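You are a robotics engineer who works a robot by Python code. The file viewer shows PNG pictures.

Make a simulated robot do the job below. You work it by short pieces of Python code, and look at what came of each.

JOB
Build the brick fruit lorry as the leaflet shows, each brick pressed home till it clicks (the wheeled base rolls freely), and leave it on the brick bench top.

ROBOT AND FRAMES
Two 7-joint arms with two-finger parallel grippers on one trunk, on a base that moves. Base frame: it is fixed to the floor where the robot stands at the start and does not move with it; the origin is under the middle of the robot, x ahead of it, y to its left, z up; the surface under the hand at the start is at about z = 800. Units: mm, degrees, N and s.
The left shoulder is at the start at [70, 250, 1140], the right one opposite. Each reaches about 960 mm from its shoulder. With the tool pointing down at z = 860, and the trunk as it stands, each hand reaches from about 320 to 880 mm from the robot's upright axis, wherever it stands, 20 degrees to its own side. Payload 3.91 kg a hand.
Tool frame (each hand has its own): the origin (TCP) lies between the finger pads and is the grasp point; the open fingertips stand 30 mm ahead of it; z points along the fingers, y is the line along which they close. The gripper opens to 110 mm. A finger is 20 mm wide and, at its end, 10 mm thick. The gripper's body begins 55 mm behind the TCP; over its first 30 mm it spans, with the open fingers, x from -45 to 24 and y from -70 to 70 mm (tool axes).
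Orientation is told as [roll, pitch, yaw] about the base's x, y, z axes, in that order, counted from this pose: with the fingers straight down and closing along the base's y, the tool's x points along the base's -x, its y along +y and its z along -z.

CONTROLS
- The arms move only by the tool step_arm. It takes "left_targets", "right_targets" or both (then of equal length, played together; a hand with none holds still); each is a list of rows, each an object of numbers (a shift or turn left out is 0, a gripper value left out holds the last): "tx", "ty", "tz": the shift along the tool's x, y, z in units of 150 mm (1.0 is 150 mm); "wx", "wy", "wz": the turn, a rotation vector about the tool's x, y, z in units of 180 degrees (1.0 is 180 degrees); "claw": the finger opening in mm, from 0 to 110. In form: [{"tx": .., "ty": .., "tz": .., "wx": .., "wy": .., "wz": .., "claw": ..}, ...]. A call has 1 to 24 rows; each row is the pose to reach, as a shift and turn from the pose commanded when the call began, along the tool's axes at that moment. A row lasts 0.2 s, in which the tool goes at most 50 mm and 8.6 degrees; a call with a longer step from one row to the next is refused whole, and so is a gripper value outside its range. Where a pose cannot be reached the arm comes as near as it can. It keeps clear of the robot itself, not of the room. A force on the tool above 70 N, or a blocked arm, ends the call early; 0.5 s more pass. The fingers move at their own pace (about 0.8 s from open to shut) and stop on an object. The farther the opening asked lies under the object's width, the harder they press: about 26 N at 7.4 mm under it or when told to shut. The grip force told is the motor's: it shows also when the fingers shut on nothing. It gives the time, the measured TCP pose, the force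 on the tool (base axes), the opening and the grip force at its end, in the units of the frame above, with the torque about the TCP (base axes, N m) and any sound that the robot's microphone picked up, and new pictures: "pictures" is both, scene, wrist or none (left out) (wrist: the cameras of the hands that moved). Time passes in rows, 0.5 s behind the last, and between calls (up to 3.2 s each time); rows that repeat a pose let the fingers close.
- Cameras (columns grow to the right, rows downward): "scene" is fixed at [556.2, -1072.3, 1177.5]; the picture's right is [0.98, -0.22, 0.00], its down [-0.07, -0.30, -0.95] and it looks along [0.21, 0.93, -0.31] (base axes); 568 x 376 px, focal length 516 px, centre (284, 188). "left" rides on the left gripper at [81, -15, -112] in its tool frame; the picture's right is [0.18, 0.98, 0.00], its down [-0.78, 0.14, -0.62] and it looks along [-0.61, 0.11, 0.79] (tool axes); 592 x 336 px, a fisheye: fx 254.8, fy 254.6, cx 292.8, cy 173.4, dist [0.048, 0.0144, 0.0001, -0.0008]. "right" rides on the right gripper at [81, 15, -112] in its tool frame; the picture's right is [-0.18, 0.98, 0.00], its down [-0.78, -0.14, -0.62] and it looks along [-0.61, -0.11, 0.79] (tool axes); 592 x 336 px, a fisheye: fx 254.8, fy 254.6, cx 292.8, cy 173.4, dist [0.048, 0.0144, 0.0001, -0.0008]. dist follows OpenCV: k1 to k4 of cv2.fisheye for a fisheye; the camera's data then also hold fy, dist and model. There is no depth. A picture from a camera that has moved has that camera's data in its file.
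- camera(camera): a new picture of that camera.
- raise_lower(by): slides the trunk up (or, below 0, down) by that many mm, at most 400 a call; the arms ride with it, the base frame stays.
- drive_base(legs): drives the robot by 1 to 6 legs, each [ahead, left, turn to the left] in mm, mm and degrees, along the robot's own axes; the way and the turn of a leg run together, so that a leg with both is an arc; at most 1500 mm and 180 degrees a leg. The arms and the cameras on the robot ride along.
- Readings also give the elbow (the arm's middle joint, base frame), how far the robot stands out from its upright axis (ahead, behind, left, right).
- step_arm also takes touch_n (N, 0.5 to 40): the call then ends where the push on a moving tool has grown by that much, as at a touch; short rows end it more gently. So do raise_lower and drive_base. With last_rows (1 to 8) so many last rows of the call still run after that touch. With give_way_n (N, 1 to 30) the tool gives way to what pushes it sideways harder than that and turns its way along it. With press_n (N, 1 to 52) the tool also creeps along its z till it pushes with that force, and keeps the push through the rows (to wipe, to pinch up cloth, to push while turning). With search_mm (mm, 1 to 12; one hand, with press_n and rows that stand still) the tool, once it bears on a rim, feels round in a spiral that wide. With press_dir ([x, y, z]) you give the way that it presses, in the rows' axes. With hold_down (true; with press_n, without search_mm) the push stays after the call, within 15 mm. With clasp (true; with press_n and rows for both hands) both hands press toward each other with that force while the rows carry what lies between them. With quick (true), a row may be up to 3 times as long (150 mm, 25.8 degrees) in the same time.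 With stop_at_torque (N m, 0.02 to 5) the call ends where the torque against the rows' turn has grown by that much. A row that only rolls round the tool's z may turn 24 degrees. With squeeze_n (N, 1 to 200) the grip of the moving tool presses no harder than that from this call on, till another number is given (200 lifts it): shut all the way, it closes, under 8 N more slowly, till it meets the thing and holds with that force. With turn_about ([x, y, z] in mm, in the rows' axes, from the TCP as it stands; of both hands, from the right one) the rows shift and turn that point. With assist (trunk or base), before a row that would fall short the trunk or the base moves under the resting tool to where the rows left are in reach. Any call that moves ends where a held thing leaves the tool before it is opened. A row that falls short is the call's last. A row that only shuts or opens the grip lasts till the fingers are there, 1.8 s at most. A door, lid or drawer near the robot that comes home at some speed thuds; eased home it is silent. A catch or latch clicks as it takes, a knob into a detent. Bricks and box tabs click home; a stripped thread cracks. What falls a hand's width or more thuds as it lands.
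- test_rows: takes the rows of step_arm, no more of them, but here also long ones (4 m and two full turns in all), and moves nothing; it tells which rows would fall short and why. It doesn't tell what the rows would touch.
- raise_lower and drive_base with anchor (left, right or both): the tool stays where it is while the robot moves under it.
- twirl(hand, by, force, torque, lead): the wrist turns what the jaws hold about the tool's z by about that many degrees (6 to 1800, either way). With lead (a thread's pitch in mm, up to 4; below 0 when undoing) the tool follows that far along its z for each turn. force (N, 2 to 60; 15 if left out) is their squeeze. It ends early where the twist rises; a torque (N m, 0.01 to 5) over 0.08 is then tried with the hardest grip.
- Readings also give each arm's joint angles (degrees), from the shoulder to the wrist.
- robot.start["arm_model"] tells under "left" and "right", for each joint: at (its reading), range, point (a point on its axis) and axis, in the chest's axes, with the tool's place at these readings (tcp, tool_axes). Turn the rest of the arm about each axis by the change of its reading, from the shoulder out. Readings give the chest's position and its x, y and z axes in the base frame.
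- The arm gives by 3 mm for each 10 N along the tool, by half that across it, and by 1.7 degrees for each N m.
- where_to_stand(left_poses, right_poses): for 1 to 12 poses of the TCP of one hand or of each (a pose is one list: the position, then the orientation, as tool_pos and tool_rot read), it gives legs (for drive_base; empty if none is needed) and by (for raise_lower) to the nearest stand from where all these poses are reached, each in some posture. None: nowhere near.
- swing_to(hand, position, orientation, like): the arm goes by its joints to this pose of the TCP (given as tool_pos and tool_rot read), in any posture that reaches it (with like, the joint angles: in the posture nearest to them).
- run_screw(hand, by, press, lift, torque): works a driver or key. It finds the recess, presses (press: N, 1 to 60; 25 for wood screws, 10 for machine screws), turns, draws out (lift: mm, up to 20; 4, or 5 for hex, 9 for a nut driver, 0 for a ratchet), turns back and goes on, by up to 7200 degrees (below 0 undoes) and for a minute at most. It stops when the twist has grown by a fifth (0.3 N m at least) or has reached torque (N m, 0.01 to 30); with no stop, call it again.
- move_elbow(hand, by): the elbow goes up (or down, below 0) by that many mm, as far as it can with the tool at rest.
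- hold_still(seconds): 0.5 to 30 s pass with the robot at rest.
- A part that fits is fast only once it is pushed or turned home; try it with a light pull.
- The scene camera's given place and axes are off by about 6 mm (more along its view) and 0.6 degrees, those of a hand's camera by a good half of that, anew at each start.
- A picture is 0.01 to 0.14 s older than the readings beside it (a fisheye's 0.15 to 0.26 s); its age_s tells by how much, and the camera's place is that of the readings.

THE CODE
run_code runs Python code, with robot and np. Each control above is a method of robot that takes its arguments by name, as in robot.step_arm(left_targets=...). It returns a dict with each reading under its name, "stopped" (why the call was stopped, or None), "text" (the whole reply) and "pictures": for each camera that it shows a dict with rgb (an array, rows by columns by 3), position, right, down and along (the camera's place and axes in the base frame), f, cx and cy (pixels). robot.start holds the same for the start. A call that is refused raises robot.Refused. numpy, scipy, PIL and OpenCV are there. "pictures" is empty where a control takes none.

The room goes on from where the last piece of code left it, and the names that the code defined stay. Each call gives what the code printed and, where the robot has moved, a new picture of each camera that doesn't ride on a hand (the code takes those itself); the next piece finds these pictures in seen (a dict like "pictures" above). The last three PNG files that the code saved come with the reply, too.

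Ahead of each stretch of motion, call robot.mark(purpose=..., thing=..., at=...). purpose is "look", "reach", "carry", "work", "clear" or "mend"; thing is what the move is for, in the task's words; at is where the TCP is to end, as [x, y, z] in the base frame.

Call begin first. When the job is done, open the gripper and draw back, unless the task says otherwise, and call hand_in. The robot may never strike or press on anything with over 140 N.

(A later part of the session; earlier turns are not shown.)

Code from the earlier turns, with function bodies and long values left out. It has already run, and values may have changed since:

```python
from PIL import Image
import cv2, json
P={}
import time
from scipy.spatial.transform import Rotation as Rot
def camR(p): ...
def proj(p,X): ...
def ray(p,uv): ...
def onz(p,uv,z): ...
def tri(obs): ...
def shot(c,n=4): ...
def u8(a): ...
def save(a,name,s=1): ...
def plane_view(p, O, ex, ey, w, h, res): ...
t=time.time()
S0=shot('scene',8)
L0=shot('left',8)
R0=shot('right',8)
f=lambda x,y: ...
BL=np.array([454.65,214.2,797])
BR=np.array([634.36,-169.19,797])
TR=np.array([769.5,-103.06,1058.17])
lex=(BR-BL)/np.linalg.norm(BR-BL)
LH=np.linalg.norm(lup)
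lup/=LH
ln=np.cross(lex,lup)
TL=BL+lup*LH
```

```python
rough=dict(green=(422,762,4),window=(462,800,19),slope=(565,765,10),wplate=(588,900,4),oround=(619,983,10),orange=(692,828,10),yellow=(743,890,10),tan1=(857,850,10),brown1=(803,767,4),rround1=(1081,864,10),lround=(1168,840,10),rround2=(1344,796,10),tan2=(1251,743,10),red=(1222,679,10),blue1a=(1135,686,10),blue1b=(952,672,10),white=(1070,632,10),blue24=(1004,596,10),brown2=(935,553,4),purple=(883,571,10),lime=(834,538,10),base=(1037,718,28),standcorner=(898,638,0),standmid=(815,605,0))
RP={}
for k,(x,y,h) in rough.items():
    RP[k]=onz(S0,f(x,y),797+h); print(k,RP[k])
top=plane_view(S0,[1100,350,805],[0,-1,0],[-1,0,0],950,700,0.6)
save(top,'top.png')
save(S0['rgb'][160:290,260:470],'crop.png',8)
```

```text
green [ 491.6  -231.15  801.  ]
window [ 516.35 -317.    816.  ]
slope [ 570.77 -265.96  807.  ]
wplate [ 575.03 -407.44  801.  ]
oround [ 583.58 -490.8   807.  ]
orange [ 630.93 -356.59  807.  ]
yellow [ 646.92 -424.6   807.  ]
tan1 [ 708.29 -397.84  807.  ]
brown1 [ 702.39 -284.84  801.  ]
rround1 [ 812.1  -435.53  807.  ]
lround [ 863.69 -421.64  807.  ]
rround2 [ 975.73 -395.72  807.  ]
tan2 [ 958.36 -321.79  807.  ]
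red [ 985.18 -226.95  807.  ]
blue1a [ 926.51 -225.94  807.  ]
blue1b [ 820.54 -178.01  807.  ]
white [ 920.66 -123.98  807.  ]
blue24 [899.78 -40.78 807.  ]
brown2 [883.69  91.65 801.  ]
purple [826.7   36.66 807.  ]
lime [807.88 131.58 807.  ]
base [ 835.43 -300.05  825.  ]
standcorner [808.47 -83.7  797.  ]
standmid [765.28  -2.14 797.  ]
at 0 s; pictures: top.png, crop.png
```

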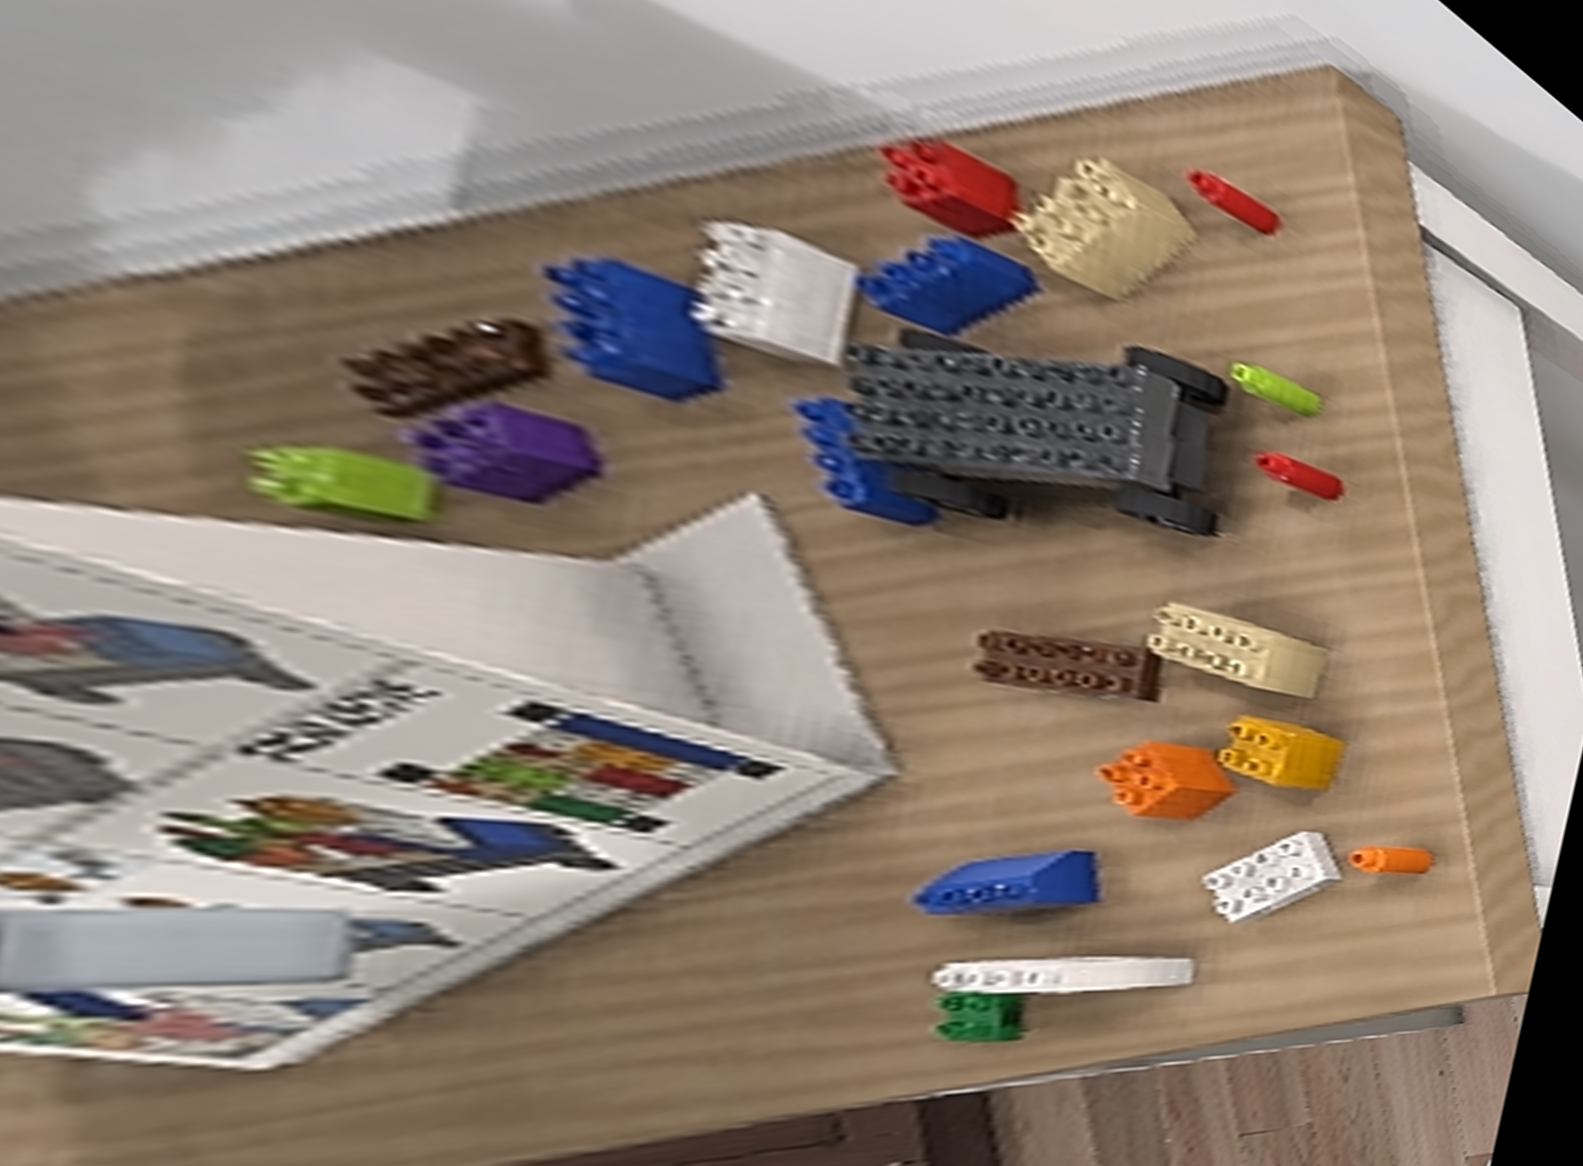

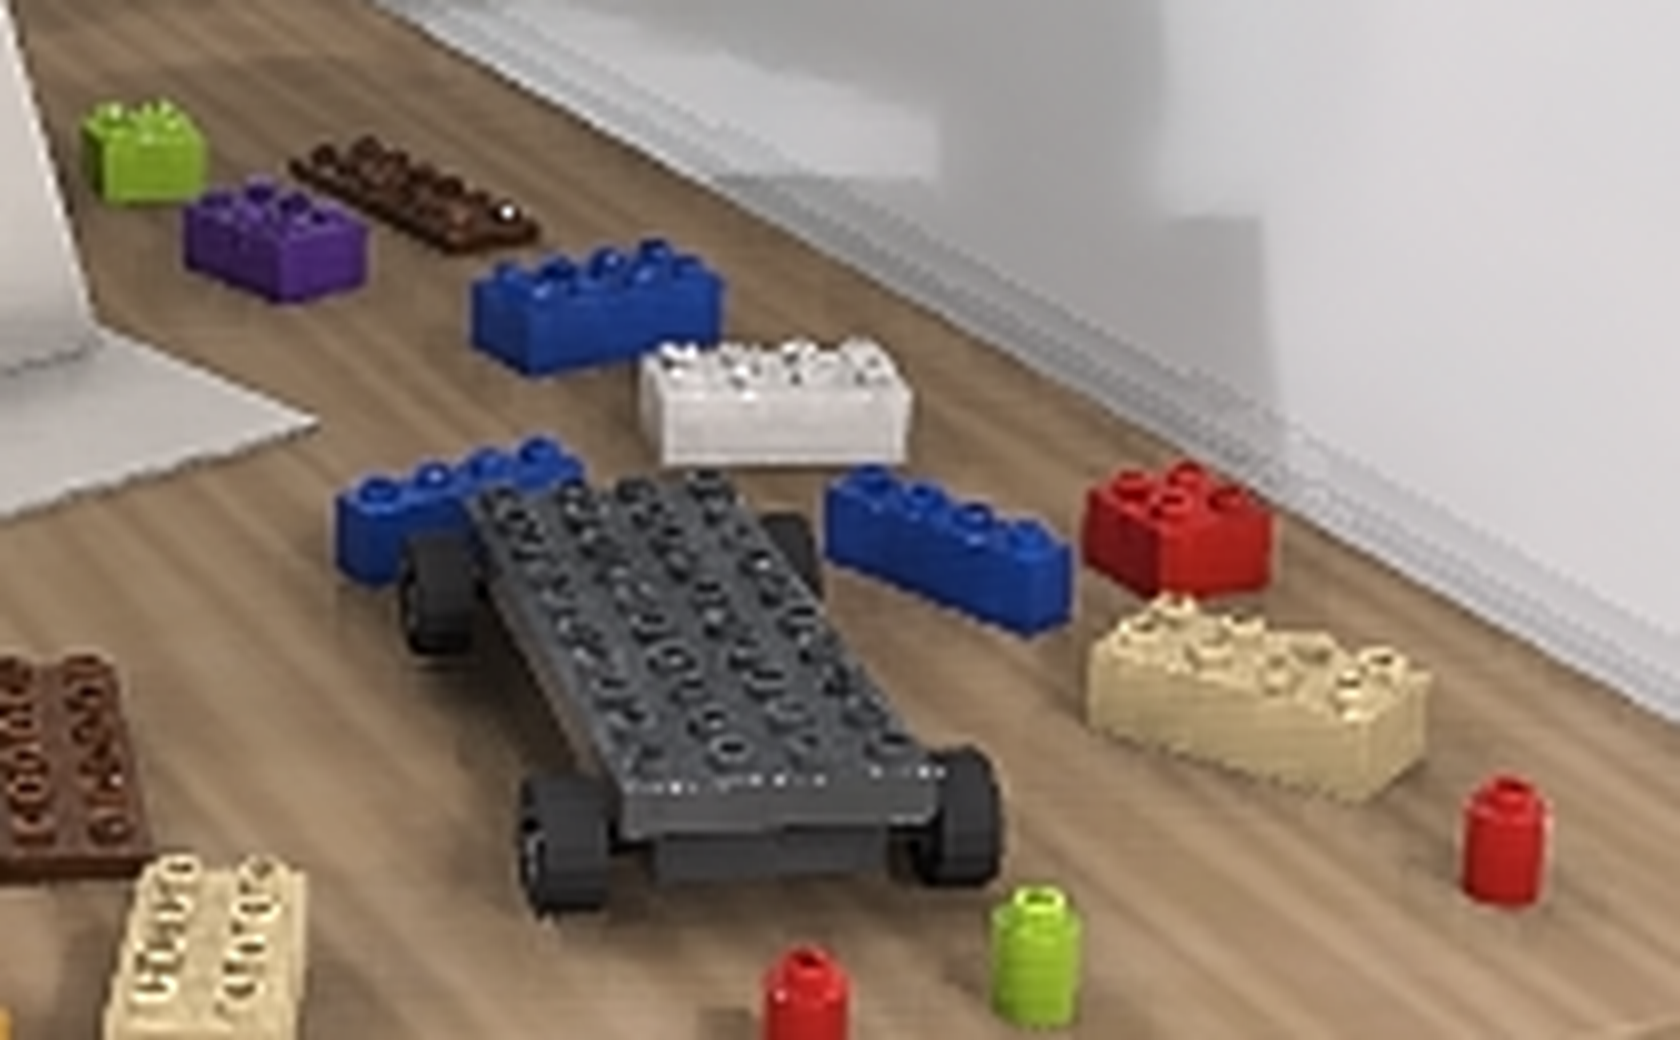

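```python
RD=np.diag([-1.,1,-1])
def rpy2R(r): return Rot.from_euler('xyz',r,degrees=True).as_matrix()@RD
def R2rpy(R): return Rot.from_matrix(R@RD).as_euler('xyz',degrees=True)
def Ryaw(y): return rpy2R([0,0,y])
ST=dict(robot.start)
LOG=[]
def upd(r):
    for k,v in r.items():
        if k not in('pictures',): ST[k]=v
    LOG.append({k:v for k,v in r.items() if k not in('pictures','arm_model')})
    return r
def pose(h): return np.array(ST[h+'_tool_pos'],float),rpy2R(ST[h+'_tool_rot'])
def rep(h=None):
    for k in ([h] if h else ['left','right']):
        print(k,'pos',ST[k+'_tool_pos'],'rot',ST[k+'_tool_rot'],'F',ST[k+'_contact_force'],'T',ST[k+'_wrist_torque'],'w',ST[k+'_width'],'g',ST[k+'_grasp_force'],'\n   q',ST[k+'_joint angles'],'elb',ST[k+'_elbow'])
    print('t',ST['time_s'],'stopped:',ST['stopped'],'chest',ST['chest position'])
def extra(r):
    known=('time_s','left_','right_','trunk travel','robot x','stands out','chest ')
    for l in r['text'].split('\n'):
        if not l.startswith(known): print('  >>',l)
def mkrow(p0,R0_,p,R,claw=None):
    t=R0_.T@(np.asarray(p)-p0)/150; w=Rot.from_matrix(R0_.T@R).as_rotvec()/np.pi
    d=dict(tx=t[0],ty=t[1],tz=t[2],wx=w[0],wy=w[1],wz=w[2]); d={k:float(v) for k,v in d.items()}
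    if claw is not None: d['claw']=float(claw)
    return d
def densepath(p0,R0_,wps,blend=40):
    # wps: list of (pos,R); corners rounded by quadratic blends
    pts=[np.asarray(p0,float)]+[np.asarray(w[0],float) for w in wps]; Rs=[R0_]+[w[1] for w in wps]
    n=len(pts)-1; L=[np.linalg.norm(pts[i+1]-pts[i]) for i in range(n)]
    def at(s):
        i=min(int(s),n-1); a=s-i
        return pts[i]*(1-a)+pts[i+1]*a, Rs[i]@Rot.from_rotvec(a*Rot.from_matrix(Rs[i].T@Rs[i+1]).as_rotvec()).as_matrix()
    ss=np.linspace(0,n,200*n+1); Pp=[];RR=[]
    for s in ss:
        p,R=at(s); k=int(round(s))
        if 0<k<n:
            a=min(.5,blend/max(L[k-1],1e-6)); b=min(.5,blend/max(L[k],1e-6))
            if k-a<=s<=k+b:
                t=.5*(s-(k-a))/a if s<=k else .5+.5*(s-k)/b
                p=(1-t)**2*at(k-a)[0]+2*t*(1-t)*pts[k]+t*t*at(k+b)[0]
        Pp.append(p);RR.append(R)
    return np.array(Pp),RR
def plan(p0,R0_,wps,v=44,w=7.8,blend=40,nmin=1,n=None):
    Pp,RR=densepath(p0,R0_,wps,blend)
    dp=np.linalg.norm(np.diff(Pp,axis=0),axis=1)
    rr=Rot.from_matrix(np.array(RR)); da=np.degrees((rr[:-1].inv()*rr[1:]).magnitude())
    c=np.concatenate([[0],np.cumsum(np.maximum(dp/v,da/w)+1e-9)]); T=c[-1]
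    # trapezoid: slower first and last rows
    def prof(N):
        s=np.ones(N)
        if N>=3: s[0]=.55; s[-1]=.45
        if N>=6: s[-2]=.8; s[-1]=.35
        return s
    if n is None:
        n=nmin
        while prof(n).sum()<T: n+=1
    cs=np.cumsum(prof(n)); cs=cs/cs[-1]*T
    out=[]
    for x in cs:
        j=min(max(np.searchsorted(c,x),1),len(c)-1); a=np.clip((x-c[j-1])/(c[j]-c[j-1]),0,1)
        out.append((Pp[j-1]*(1-a)+Pp[j]*a, RR[j-1]@Rot.from_rotvec(a*Rot.from_matrix(RR[j-1].T@RR[j]).as_rotvec()).as_matrix()))
    return out
def rows_for(h,wps,claw=None,**kw):
    p0,R0_=pose(h); seq=plan(p0,R0_,wps,**kw)
    return [mkrow(p0,R0_,p,R,claw) for p,R in seq],seq
CAM={'left':np.array([81,-15,-112.]),'right':np.array([81,15,-112.])}
def leafpose(cx_,cy_,dist,tilt):
    C=TL+lex*cx_-lup*cy_
    a=np.radians(tilt); z=-ln*np.cos(a)-lup*np.sin(a); y=-lex; x=np.cross(y,z); R=np.array([x,y,z]).T
    return C+ln*dist-R@CAM['left'],R
pl,Rl=leafpose(165,168,192,15)
print(pl,R2rpy(Rl),'tip clearance',(pl+Rl@[-10,0,30]-TL)@ln)
rows,seq=rows_for('left',[(pl,Rl)])
print(len(rows),[round(float((p+R@[-10,y,30]-TL)@ln)) for p,R in seq for y in(-65,65)])
r=robot.test_rows(left_targets=rows); print(r['text'])
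```

```text
[551.54  93.96 986.64] [  0.   -45.06  25.11] tip clearance 31.285999562622926
8 [175, 132, 150, 115, 126, 98, 102, 82, 79, 66, 56, 50, 39, 37, 31, 31]
every row is in reach
at 0 s; pictures: scene
```

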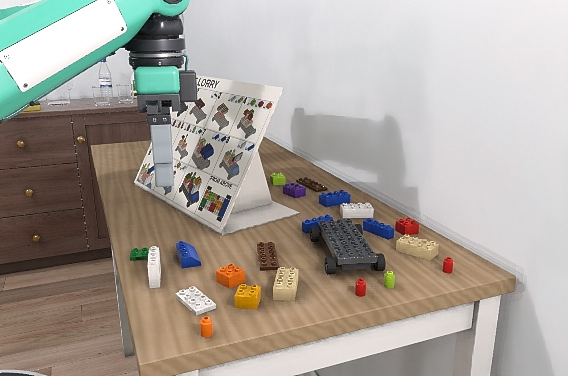

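```python
def go(h,wps,claw=None,show=True,touch=None,extra_kw={},**kw):
    rows,seq=rows_for(h,wps,claw,**kw)
    assert len(rows)<=24,len(rows)
    a={h+'_targets':rows}; a.update(extra_kw)
    if touch: a['touch_n']=touch
    r=upd(robot.step_arm(**a))
    if show: rep(h); extra(r)
    return r
pl,Rl=leafpose(175,172,190,15)
robot.mark(purpose='look',thing='leaflet',at=pl.tolist())
go('left',[(pl,Rl)])
L1=shot('left',6)
save(plane_view(L1,TL-lex*5+lup*5,lex,-lup,435,312,0.25),'leaf_L.png')
save(L1['rgb'],'left.png',2)
```

```text
left pos [557.1, 86.8, 983.5] rot [-0.1, -45.3, 25.3] F [0.2, 0.1, -1.1] T [-0.03, 0.01, 0.0] w 110.2 g 0.0 
   q [102.1, 22.9, -105.8, 119.7, -124.4, 99.2, -57.9] elb [436.6, 389.4, 1213.4]
t 3.0 stopped: None chest [3.4, -1.2, 1139.0]
  >> left joints allow a turn about the tool's z of: [130.0, -240.0]
at 3 s; pictures: scene, leaf_L.png, left.png
```

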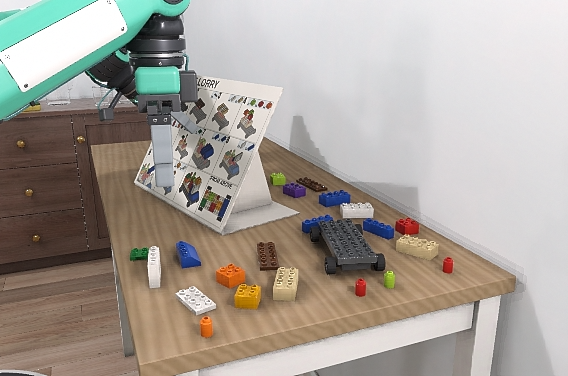

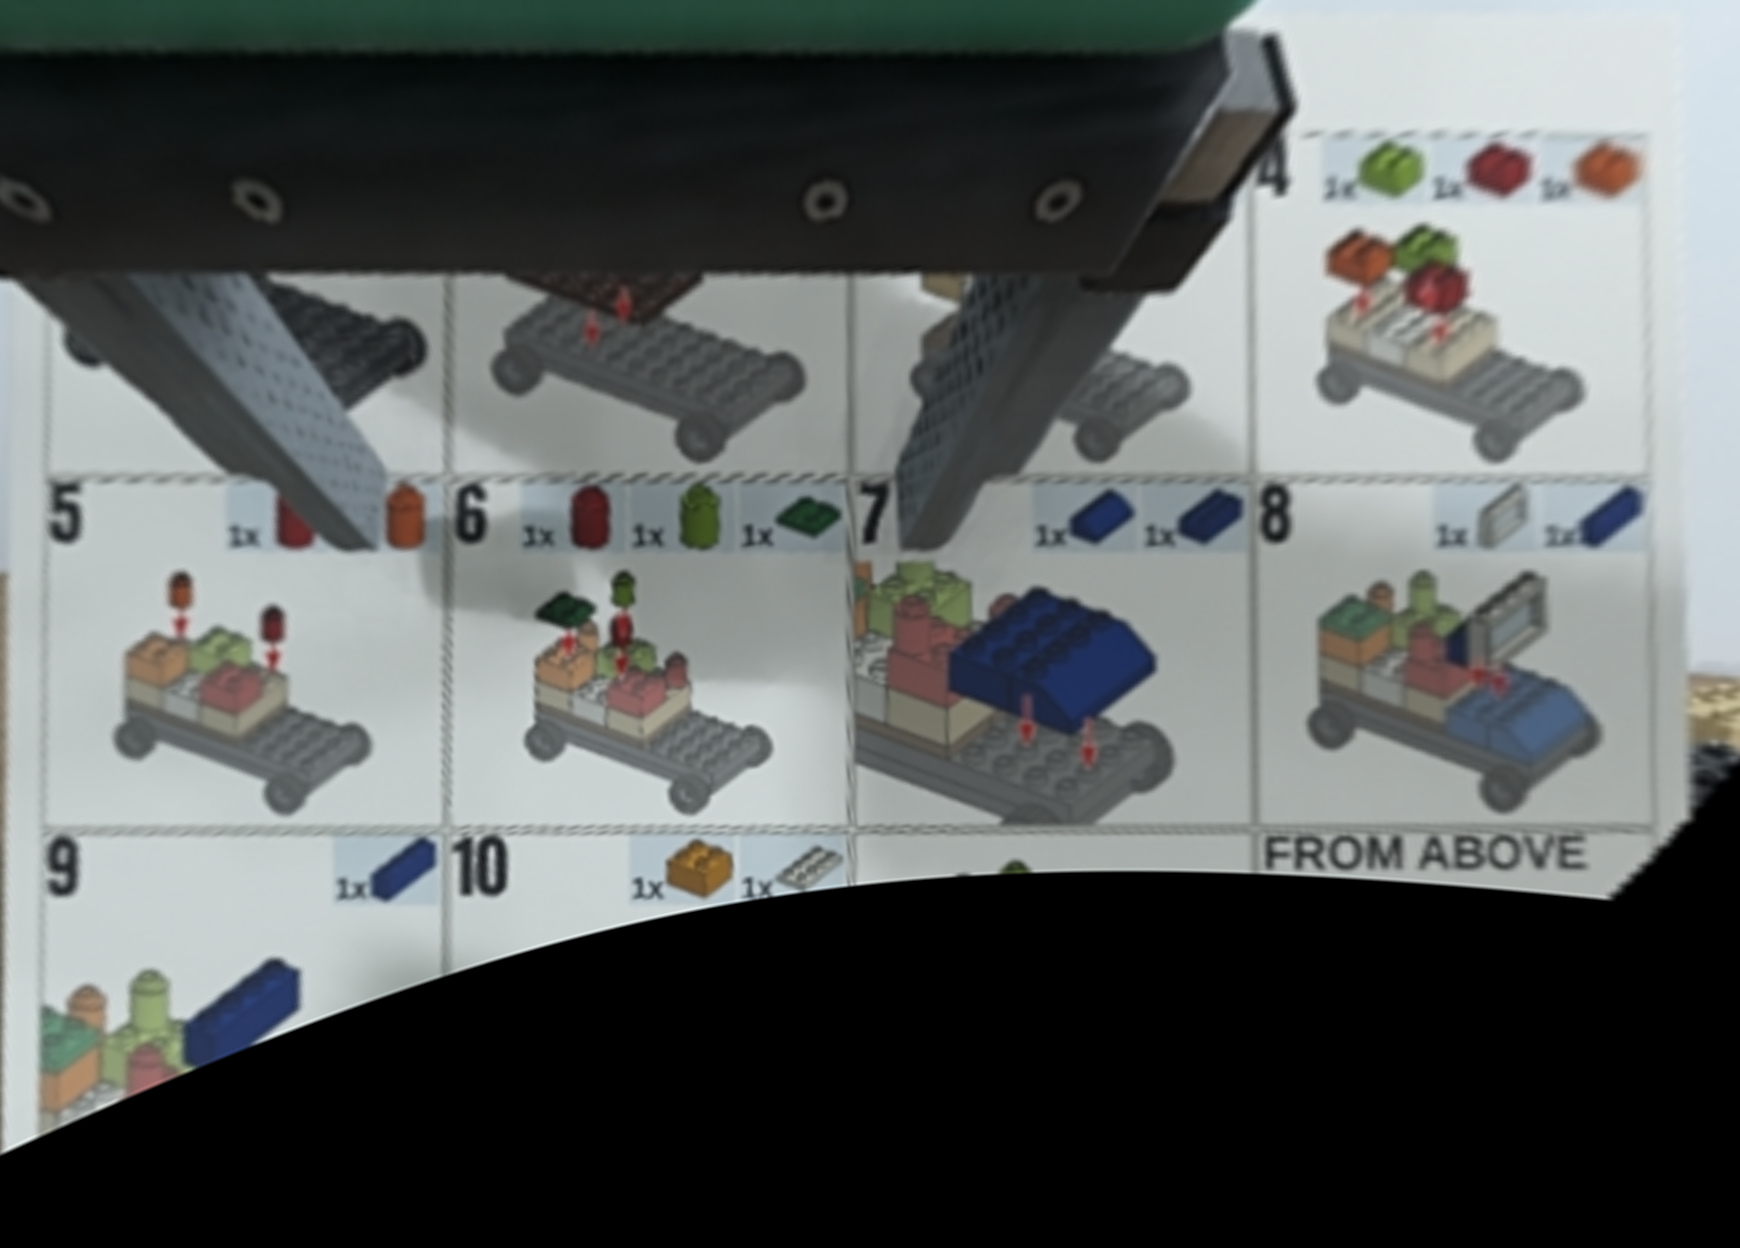

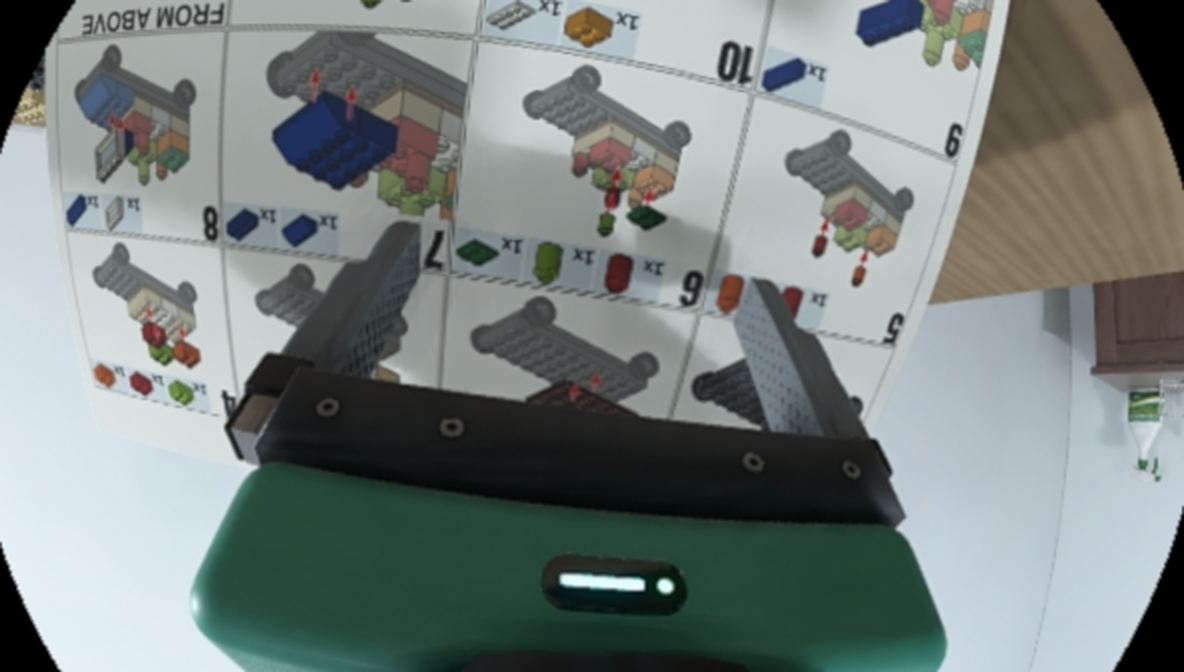

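```python
def sharp(a,s,k=1.0): return a+k*(a-cv2.GaussianBlur(a,(0,0),s))
def lcrop(p,x0,y0,w,h,res): return sharp(plane_view(p,TL+lex*x0-lup*y0,lex,-lup,w,h,res),0.7/res,1.2)*1.15
save(lcrop(L1,115,128,150,75,0.09),'a.png')
save(np.hstack([lcrop(L1,15,128,80,75,0.1),lcrop(L1,0,220,80,75,0.1)]),'b.png')
save(lcrop(R0,210,212,205,88,0.125),'c.png')
```

```text
at 3 s; pictures: a.png, b.png, c.png
```

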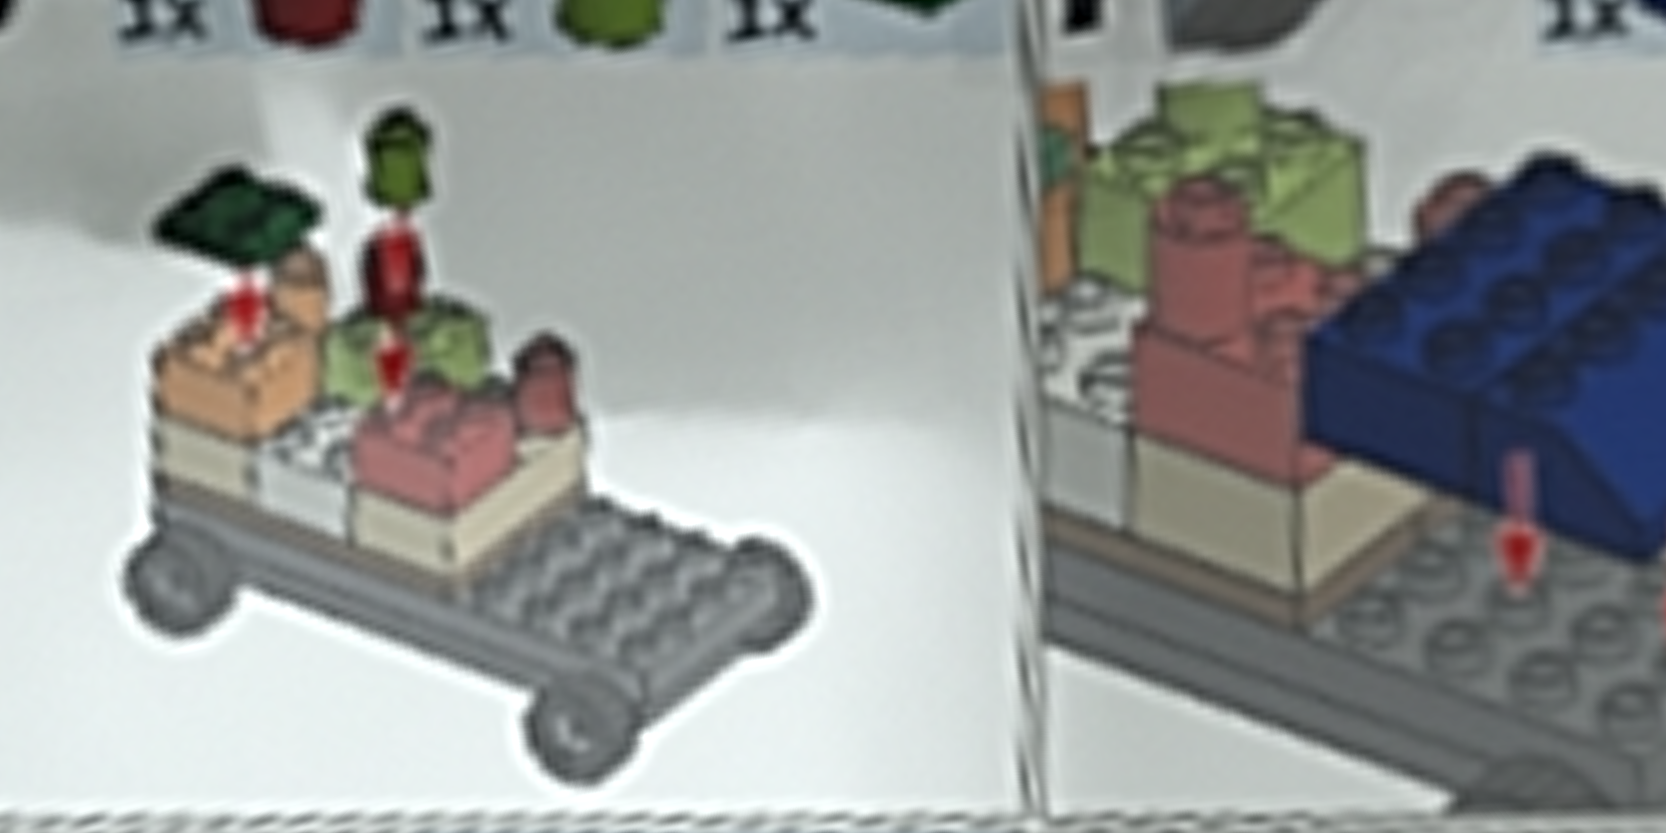

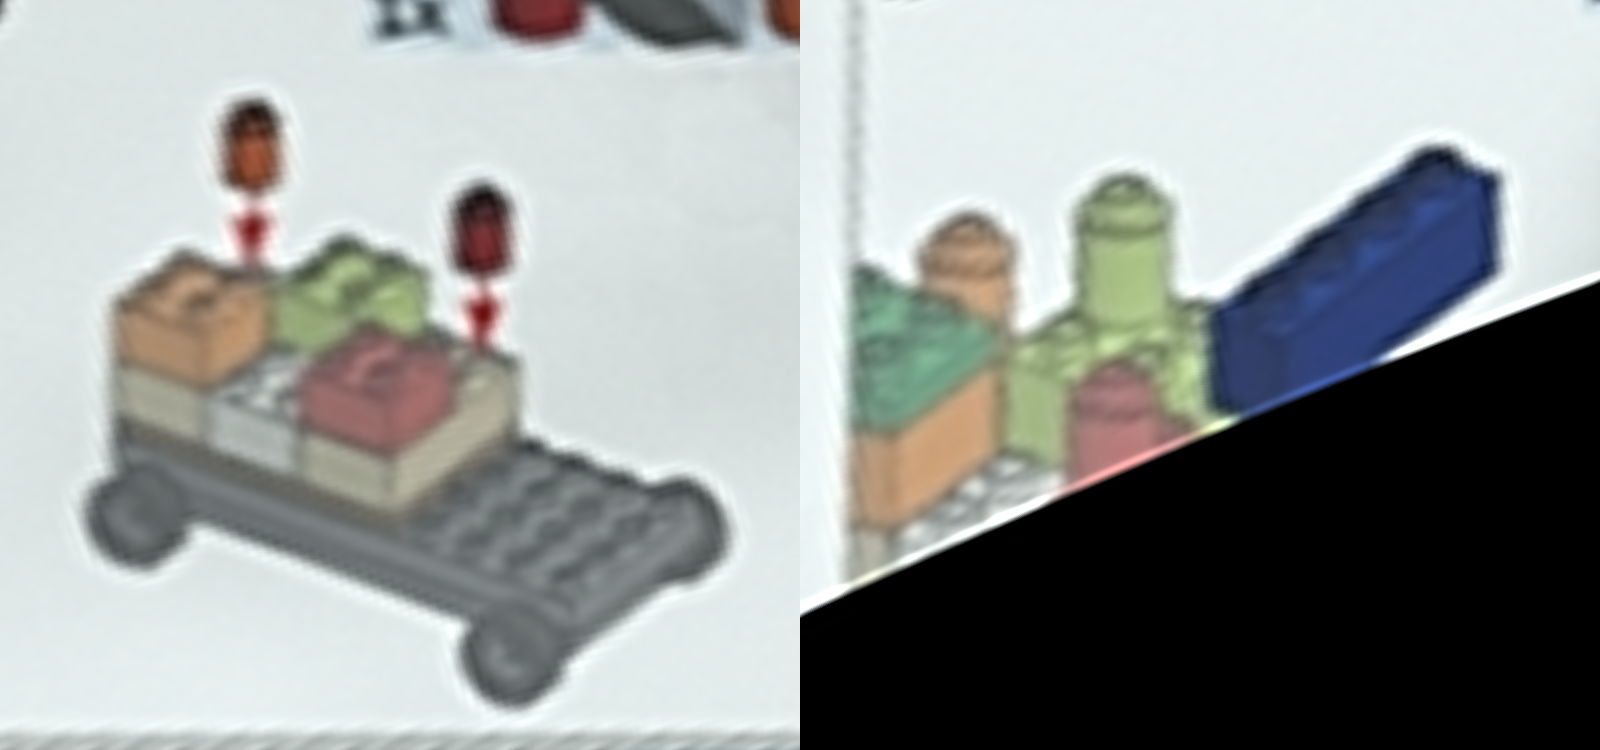

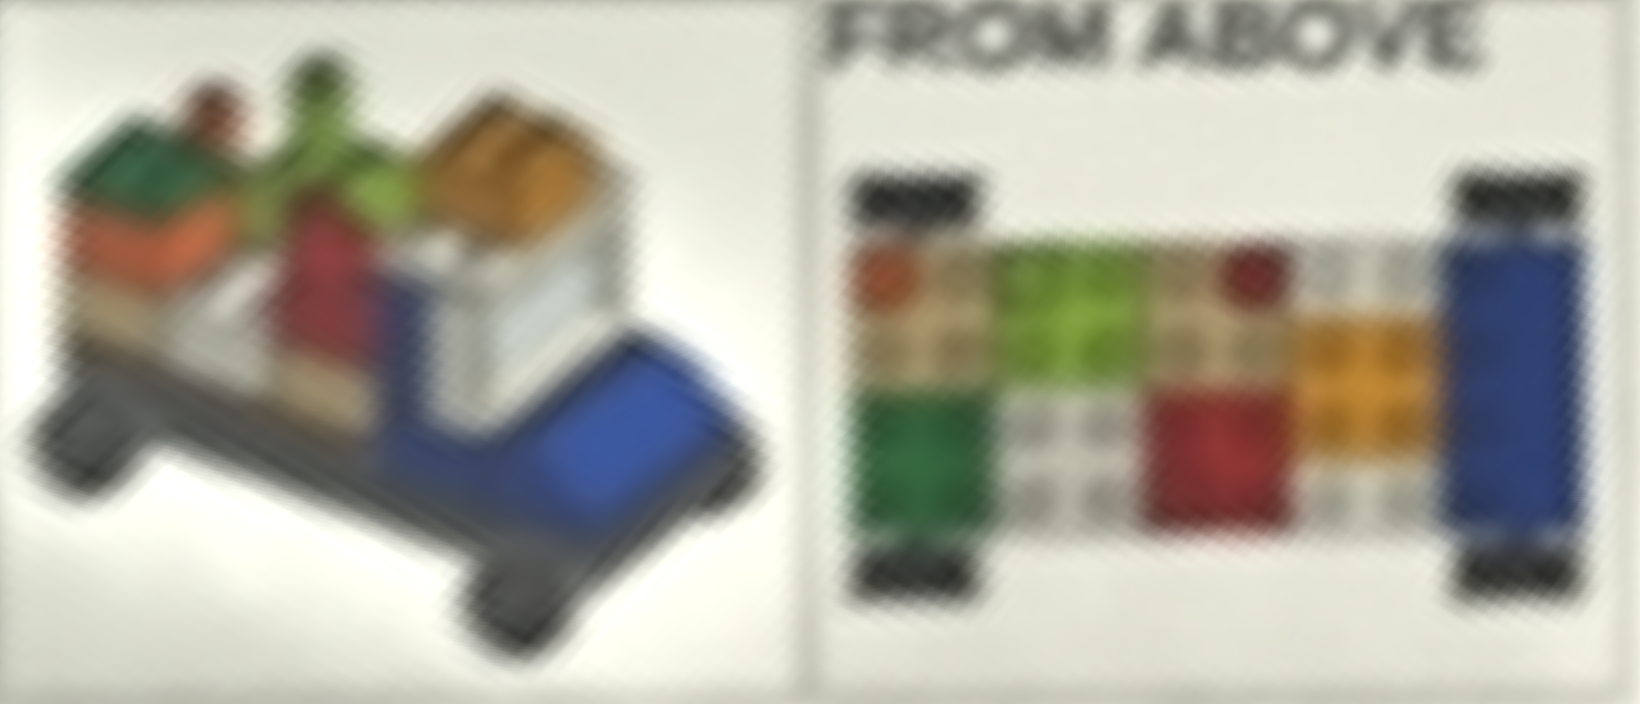

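```python
def wts(L=None,R=None):
    a={}
    if L: a['left_poses']=[list(map(float,x)) for x in L]
    if R: a['right_poses']=[list(map(float,x)) for x in R]
    try:
        r=robot.where_to_stand(**a); print(r['text'][:300])
    except robot.Refused as e: print('ref',e)
g=lambda k,y,z=830:[RP[k][0],RP[k][1],z,0,0,y]
wts([g('brown2',0),g('lime',0),g('blue24',0),g('base',0,900)],[g('red',0),g('rround2',0),g('tan2',0),g('white',0),g('base',-90,950)])
wts([g('brown2',0),g('lime',0),g('blue24',0),g('white',0),g('base',0,900)],[g('red',0),g('rround2',0),g('tan2',0),g('green',0),g('window',0),g('base',-90,950)])
wts([g('brown2',0),g('lime',0),g('blue24',0),g('white',0),g('red',0),g('green',0),g('base',0,900)],[g('rround2',0),g('tan2',0),g('window',0),g('base',-90,950)])
for x in [1050,1100,1150,1200]:
    wts([[x-30,-20,1000,0,0,0]],[[x,-500,1000,0,0,0]])
wts(None,[g('lime',0),g('brown2',0)])
```

```text
legs: [[375.0, -75.0, 0.0]]
by: 0.0
legs: [[375.0, -150.0, 0.0]]
by: 200.0
legs: [[375.0, -150.0, 0.0]]
by: 200.0
legs: [[375.0, -150.0, 0.0]]
by: 0.0
legs: [[450.0, -150.0, 0.0]]
by: 0.0
legs: [[450.0, -150.0, 0.0]]
by: 0.0
legs: [[450.0, -150.0, 0.0]]
by: 0.0
legs: [[225.0, 225.0, 0.0]]
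by: 0.0
at 3 s; pictures: scene
```

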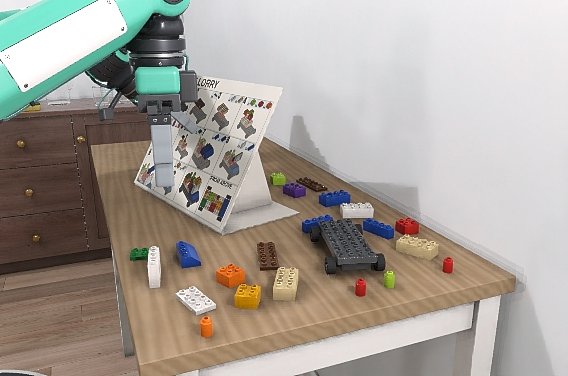

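```python
for x in [1250,1300,1350,1400,1600]:
    print(x); wts([[x-30,-20,1000,0,0,0]],[[x,-500,1000,0,0,0]])
save(S0['rgb'][300:376,0:200],'crop.png',4)
```

```text
1250
legs: None
by: None
1300
legs: None
by: None
1350
legs: None
by: None
1400
legs: None
by: None
1600
legs: None
by: None
at 3 s; pictures: scene, crop.png
```

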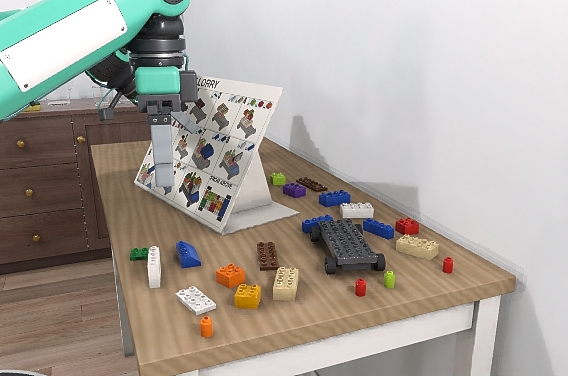

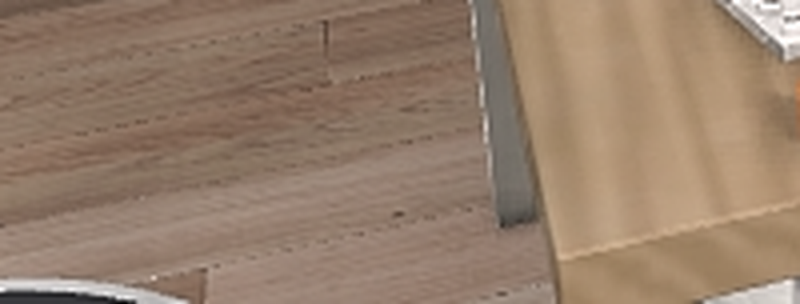

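```python
print('door corner',onz(R0,f(492,553),0),onz(R0,f(387,347),0),onz(R0,f(180,0),0))
def go2(wl,wr,cl=None,cr=None,show=True,extra_kw={},**kw):
    n=max(len(rows_for('left',wl,**kw)[0]),len(rows_for('right',wr,**kw)[0])); assert n<=24,n
    a=dict(left_targets=rows_for('left',wl,cl,n=n,**kw)[0],right_targets=rows_for('right',wr,cr,n=n,**kw)[0]); a.update(extra_kw)
    r=upd(robot.step_arm(**a))
    if show: rep(); extra(r)
    return r
pL,RL_=pose('left')
wl=[([480,110,1070],rpy2R([0,-25,18])),([450,230,1160],Ryaw(5))]
wr=[([470,-150,1010],Ryaw(-108))]
print(robot.test_rows(left_targets=rows_for('left',wl,n=17)[0],right_targets=rows_for('right',wr,n=17)[0])['text'])
```

```text
door corner [ 1272.93 -1391.88     0.  ] [  782.17 -1376.16     0.  ] [   73.09 -1498.42     0.  ]
every row is in reach
at 3 s; pictures: scene
```

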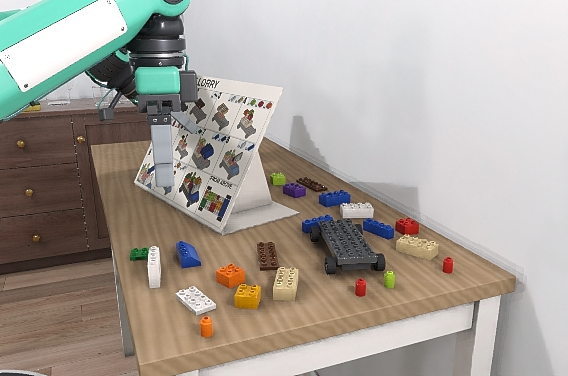

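```python
def snap(h,n=4):
    p=shot(h,n)
    if h!='scene':
        p['hand']=h; p['tp'],p['tR']=pose(h); p['w']=ST[h+'_width']
    return p
for p,h,src in [(L0,'left',robot.start),(R0,'right',robot.start),(L1,'left',ST)]:
    p['hand']=h;p['tp']=np.array(src[h+'_tool_pos']);p['tR']=rpy2R(src[h+'_tool_rot']);p['w']=src[h+'_width']
robot.mark(purpose='reach',thing='brown plate',at=[470,-150,1010])
go2(wl,wr,cr=60)
R1=snap('right');L2=snap('left');S1=snap('scene')
save(R1['rgb'],'right.png',2.5);save(L2['rgb'],'left.png',2)
for p in (L0,L1,L2,R0,R1): print(p['hand'],p['tR'].T@(p['position']-p['tp']),(p['tR'].T@camR(p)).T.ravel().round(4).tolist())
```

```text
left pos [447.9, 228.6, 1161.6] rot [-0.1, 0.1, 5.1] F [0.1, -0.8, -0.2] T [0.01, 0.02, 0.01] w 110.2 g 0.2 
   q [111.9, 52.3, -80.8, 118.2, -64.8, 106.2, -104.2] elb [309.3, 555.5, 1244.7]
right pos [468.0, -150.4, 1009.8] rot [-0.1, 0.0, -108.2] F [0.5, 0.8, 0.6] T [0.02, 0.01, 0.04] w 60.1 g 0.0 
   q [86.8, 42.1, -76.4, 121.8, -86.0, 101.0, 7.8] elb [376.9, -506.1, 1127.7]
t 7.3 stopped: None chest [4.0, 0.9, 1141.3]
  >> left joints allow a turn about the tool's z of: [70.0, -300.0]
  >> right joints allow a turn about the tool's z of: [160.0, -180.0]
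left [  79.79  -16.   -111.56] [0.1785, 0.9839, -0.0004, -0.7747, 0.1402, -0.6165, -0.6066, 0.1104, 0.7872]
left [  82.09  -13.39 -112.22] [0.1779, 0.984, -0.001, -0.7761, 0.1398, -0.6149, -0.605, 0.1102, 0.7886]
left [  80.51  -14.81 -111.13] [0.178, 0.984, -0.0002, -0.777, 0.1405, -0.6136, -0.6038, 0.1095, 0.7897]
right [  81.89   14.8  -110.56] [-0.1782, 0.984, -0.0007, -0.7758, -0.1409, -0.6151, -0.6053, -0.109, 0.7884]
right [  80.67   14.65 -110.73] [-0.177, 0.9842, -0.0011, -0.7748, -0.14, -0.6166, -0.607, -0.1083, 0.7873]
at 7 s; pictures: scene, right.png, left.png
```

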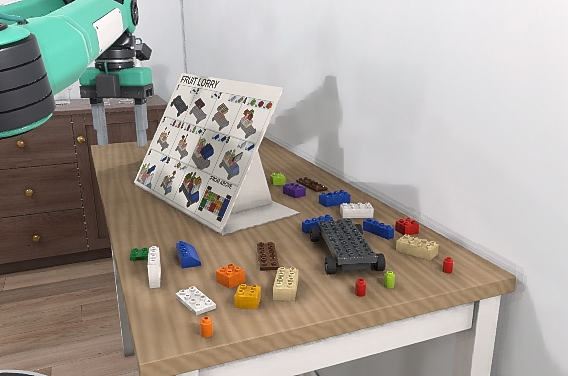

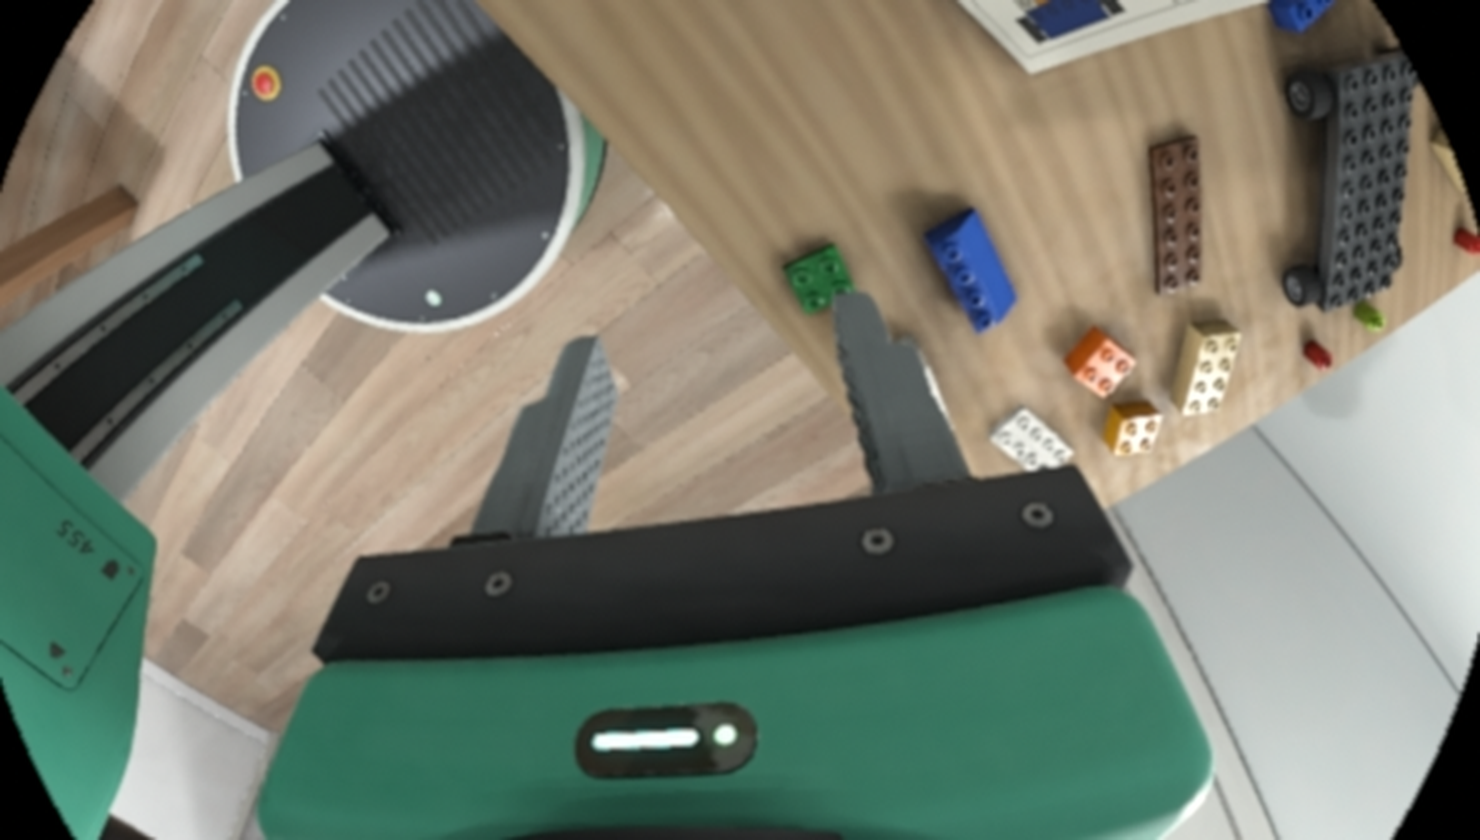

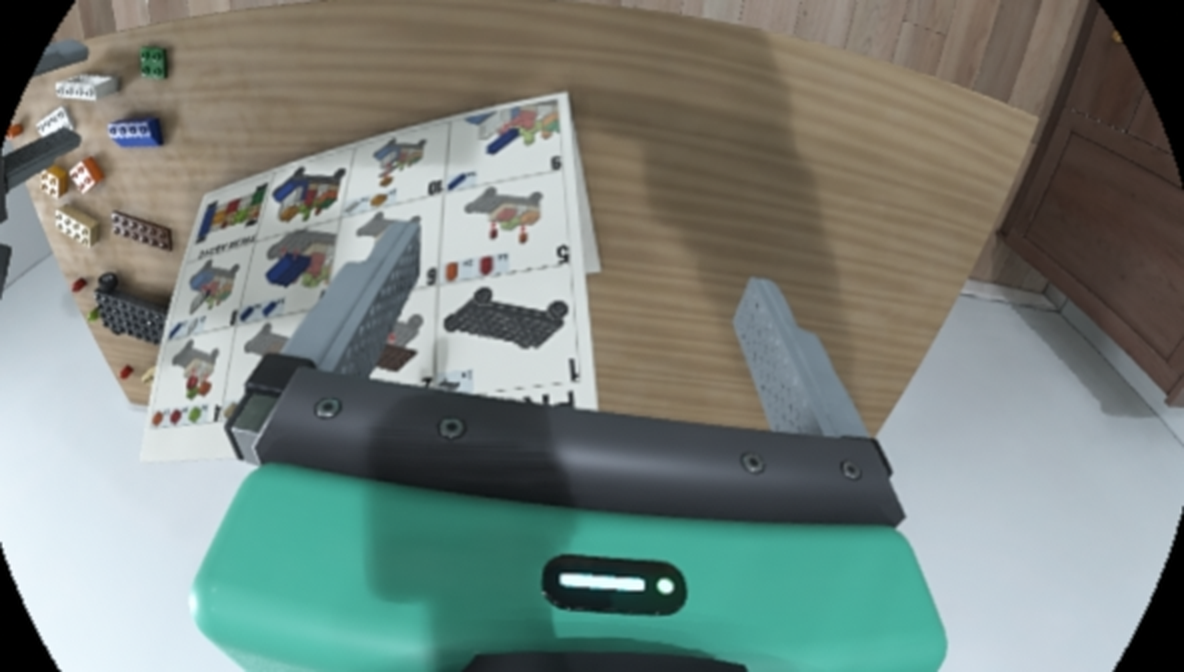

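```python
fs=lambda x,y,s:((x+.5)/s-.5,(y+.5)/s-.5)
for z in (250,300,350):
    print(z,[onz(R1,fs(*uv,2.5),z) for uv in [(330,140),(392,232),(575,180),(430,330),(232,120)]])
for uv in [(155,545),(0,390),(130,780)]:
    print(uv,[onz(R1,fs(*uv,2.5),z) for z in (850,900,950,1000,1050)])
AM=robot.start['arm_model']
def fk(h,q,chest=None,caxes=None):
    m=AM[h]; pts=np.array(m['point'],float); ax=np.array(m['axis'],float)
    R=np.eye(3);t=np.zeros(3);out=[]
    for i in range(7):
        out.append(R@pts[i]+t)
        Ri=Rot.from_rotvec(ax[i]/np.linalg.norm(ax[i])*np.radians(q[i]-m['at'][i])).as_matrix()
        t=R@(pts[i]-Ri@pts[i])+t; R=R@Ri
    out.append(R@np.array(m['tcp'])+t); Rt=R@np.array(m['tool_axes']).T
    C=np.array(ST['chest axes']).T if caxes is None else caxes; c=np.array(ST['chest position']) if chest is None else np.array(chest)
    return np.array(out)@C.T+c,C@Rt
for h in('left','right'):
    J,R=fk(h,ST[h+'_joint angles']);print(J[[1,3,5,7]],R2rpy(R))
```

```text
250 [array([-75.51,  82.43, 250.  ]), array([-88.33, -86.45, 250.  ]), array([ 203.12, -179.15,  250.  ]), array([-151.94, -250.07,  250.  ]), array([-198.39,  217.35,  250.  ])]
300 [array([-42.04,  73.19, 300.  ]), array([-54.11, -85.98, 300.  ]), array([ 220.59, -173.36,  300.  ]), array([-114.07, -240.21,  300.  ]), array([-157.86,  200.36,  300.  ])]
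350 [array([ -8.56,  63.95, 350.  ]), array([-19.9 , -85.52, 350.  ]), array([ 238.06, -167.58,  350.  ]), array([ -76.21, -230.35,  350.  ]), array([-117.32,  183.38,  350.  ])]
(155, 545) [array([ -92.87, -134.08,  850.  ]), array([  18.07, -123.79,  900.  ]), array([ 129. , -113.5,  950. ]), array([ 239.94, -103.2 , 1000.  ]), array([ 350.88,  -92.91, 1050.  ])]
(0, 390) [array([-84.93,  51.32, 850.  ]), array([ 24.54,  27.34, 900.  ]), array([134.01,   3.36, 950.  ]), array([ 243.48,  -20.61, 1000.  ]), array([ 352.95,  -44.59, 1050.  ])]
(130, 780) [array([-1273.32,  -492.66,   850.  ]), array([-944.18, -416.09,  900.  ]), array([-615.05, -339.51,  950.  ]), array([-285.91, -262.94, 1000.  ]), array([  43.22, -186.37, 1050.  ])]
[[  69.7   252.4  1141.31]
 [ 309.95  556.9  1240.85]
 [ 443.82  230.21 1353.1 ]
 [ 443.92  229.7  1163.09]] [-0.13 -0.01  5.14]
[[  69.7  -247.6  1142.01]
 [ 379.21 -501.38 1129.77]
 [ 463.08 -147.56 1201.17]
 [ 463.23 -147.91 1011.16]] [   0.08   -0.09 -108.  ]
at 7 s; pictures: none, as the robot has not moved
```

```python
robot.mark(purpose='reach',thing='brown plate',at=[746,-316,1010])
r=upd(robot.raise_lower(by=150,anchor='both')); rep(); extra(r)
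if not r['stopped']:
    r=upd(robot.drive_base(legs=[[240,-260,9]])); rep(); extra(r); print(ST['robot x, y, heading'])
R2=snap('right');L3=snap('left');S2=snap('scene')
save(R2['rgb'],'right.png',3);save(L3['rgb'],'left.png',2.5)
for p in (L3,R2): print(p['hand'],p['tR'].T@(p['position']-p['tp']),(p['tR'].T@camR(p)).T.ravel().round(4).tolist())
```

```text
left pos [447.4, 228.7, 1159.8] rot [-0.1, 0.1, 5.1] F [0.4, -0.6, 0.6] T [0.03, 0.02, 0.0] w 110.2 g 0.1 
   q [99.1, 56.1, -89.7, 127.1, -81.2, 93.2, -103.6] elb [307.2, 567.0, 1326.8]
right pos [467.9, -150.1, 1009.4] rot [-0.1, 0.0, -108.2] F [0.4, 0.2, 0.3] T [0.02, 0.0, 0.01] w 60.1 g 0.0 
   q [74.4, 42.9, -86.7, 120.8, -103.7, 89.5, 5.8] elb [364.9, -506.9, 1208.6]
t 10.2 stopped: None chest [5.1, 0.3, 1288.9]
left pos [668.4, 48.9, 1159.7] rot [0.2, 0.3, 14.2] F [0.1, -0.9, 0.0] T [0.02, 0.04, 0.0] w 110.2 g 0.0 
   q [99.3, 56.2, -89.6, 127.3, -81.0, 93.3, -103.5] elb [472.7, 368.1, 1328.3]
right pos [747.4, -320.2, 1008.9] rot [-0.1, 0.1, -99.0] F [0.1, -0.9, -0.1] T [0.02, 0.01, -0.05] w 60.1 g 0.0 
   q [74.4, 43.0, -86.6, 121.1, -103.6, 89.6, 6.0] elb [701.9, -690.6, 1208.5]
t 12.3 stopped: None chest [268.0, -245.0, 1289.4]
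[261.5, -248.3, 9.0]
left [  79.7   -13.83 -113.33] [0.1779, 0.984, 0.0018, -0.775, 0.1412, -0.616, -0.6064, 0.1082, 0.7878]
right [  80.65   14.3  -111.28] [-0.1789, 0.9838, 0.0027, -0.7764, -0.1396, -0.6148, -0.6045, -0.1121, 0.7886]
at 12 s; pictures: scene, right.png, left.png
```

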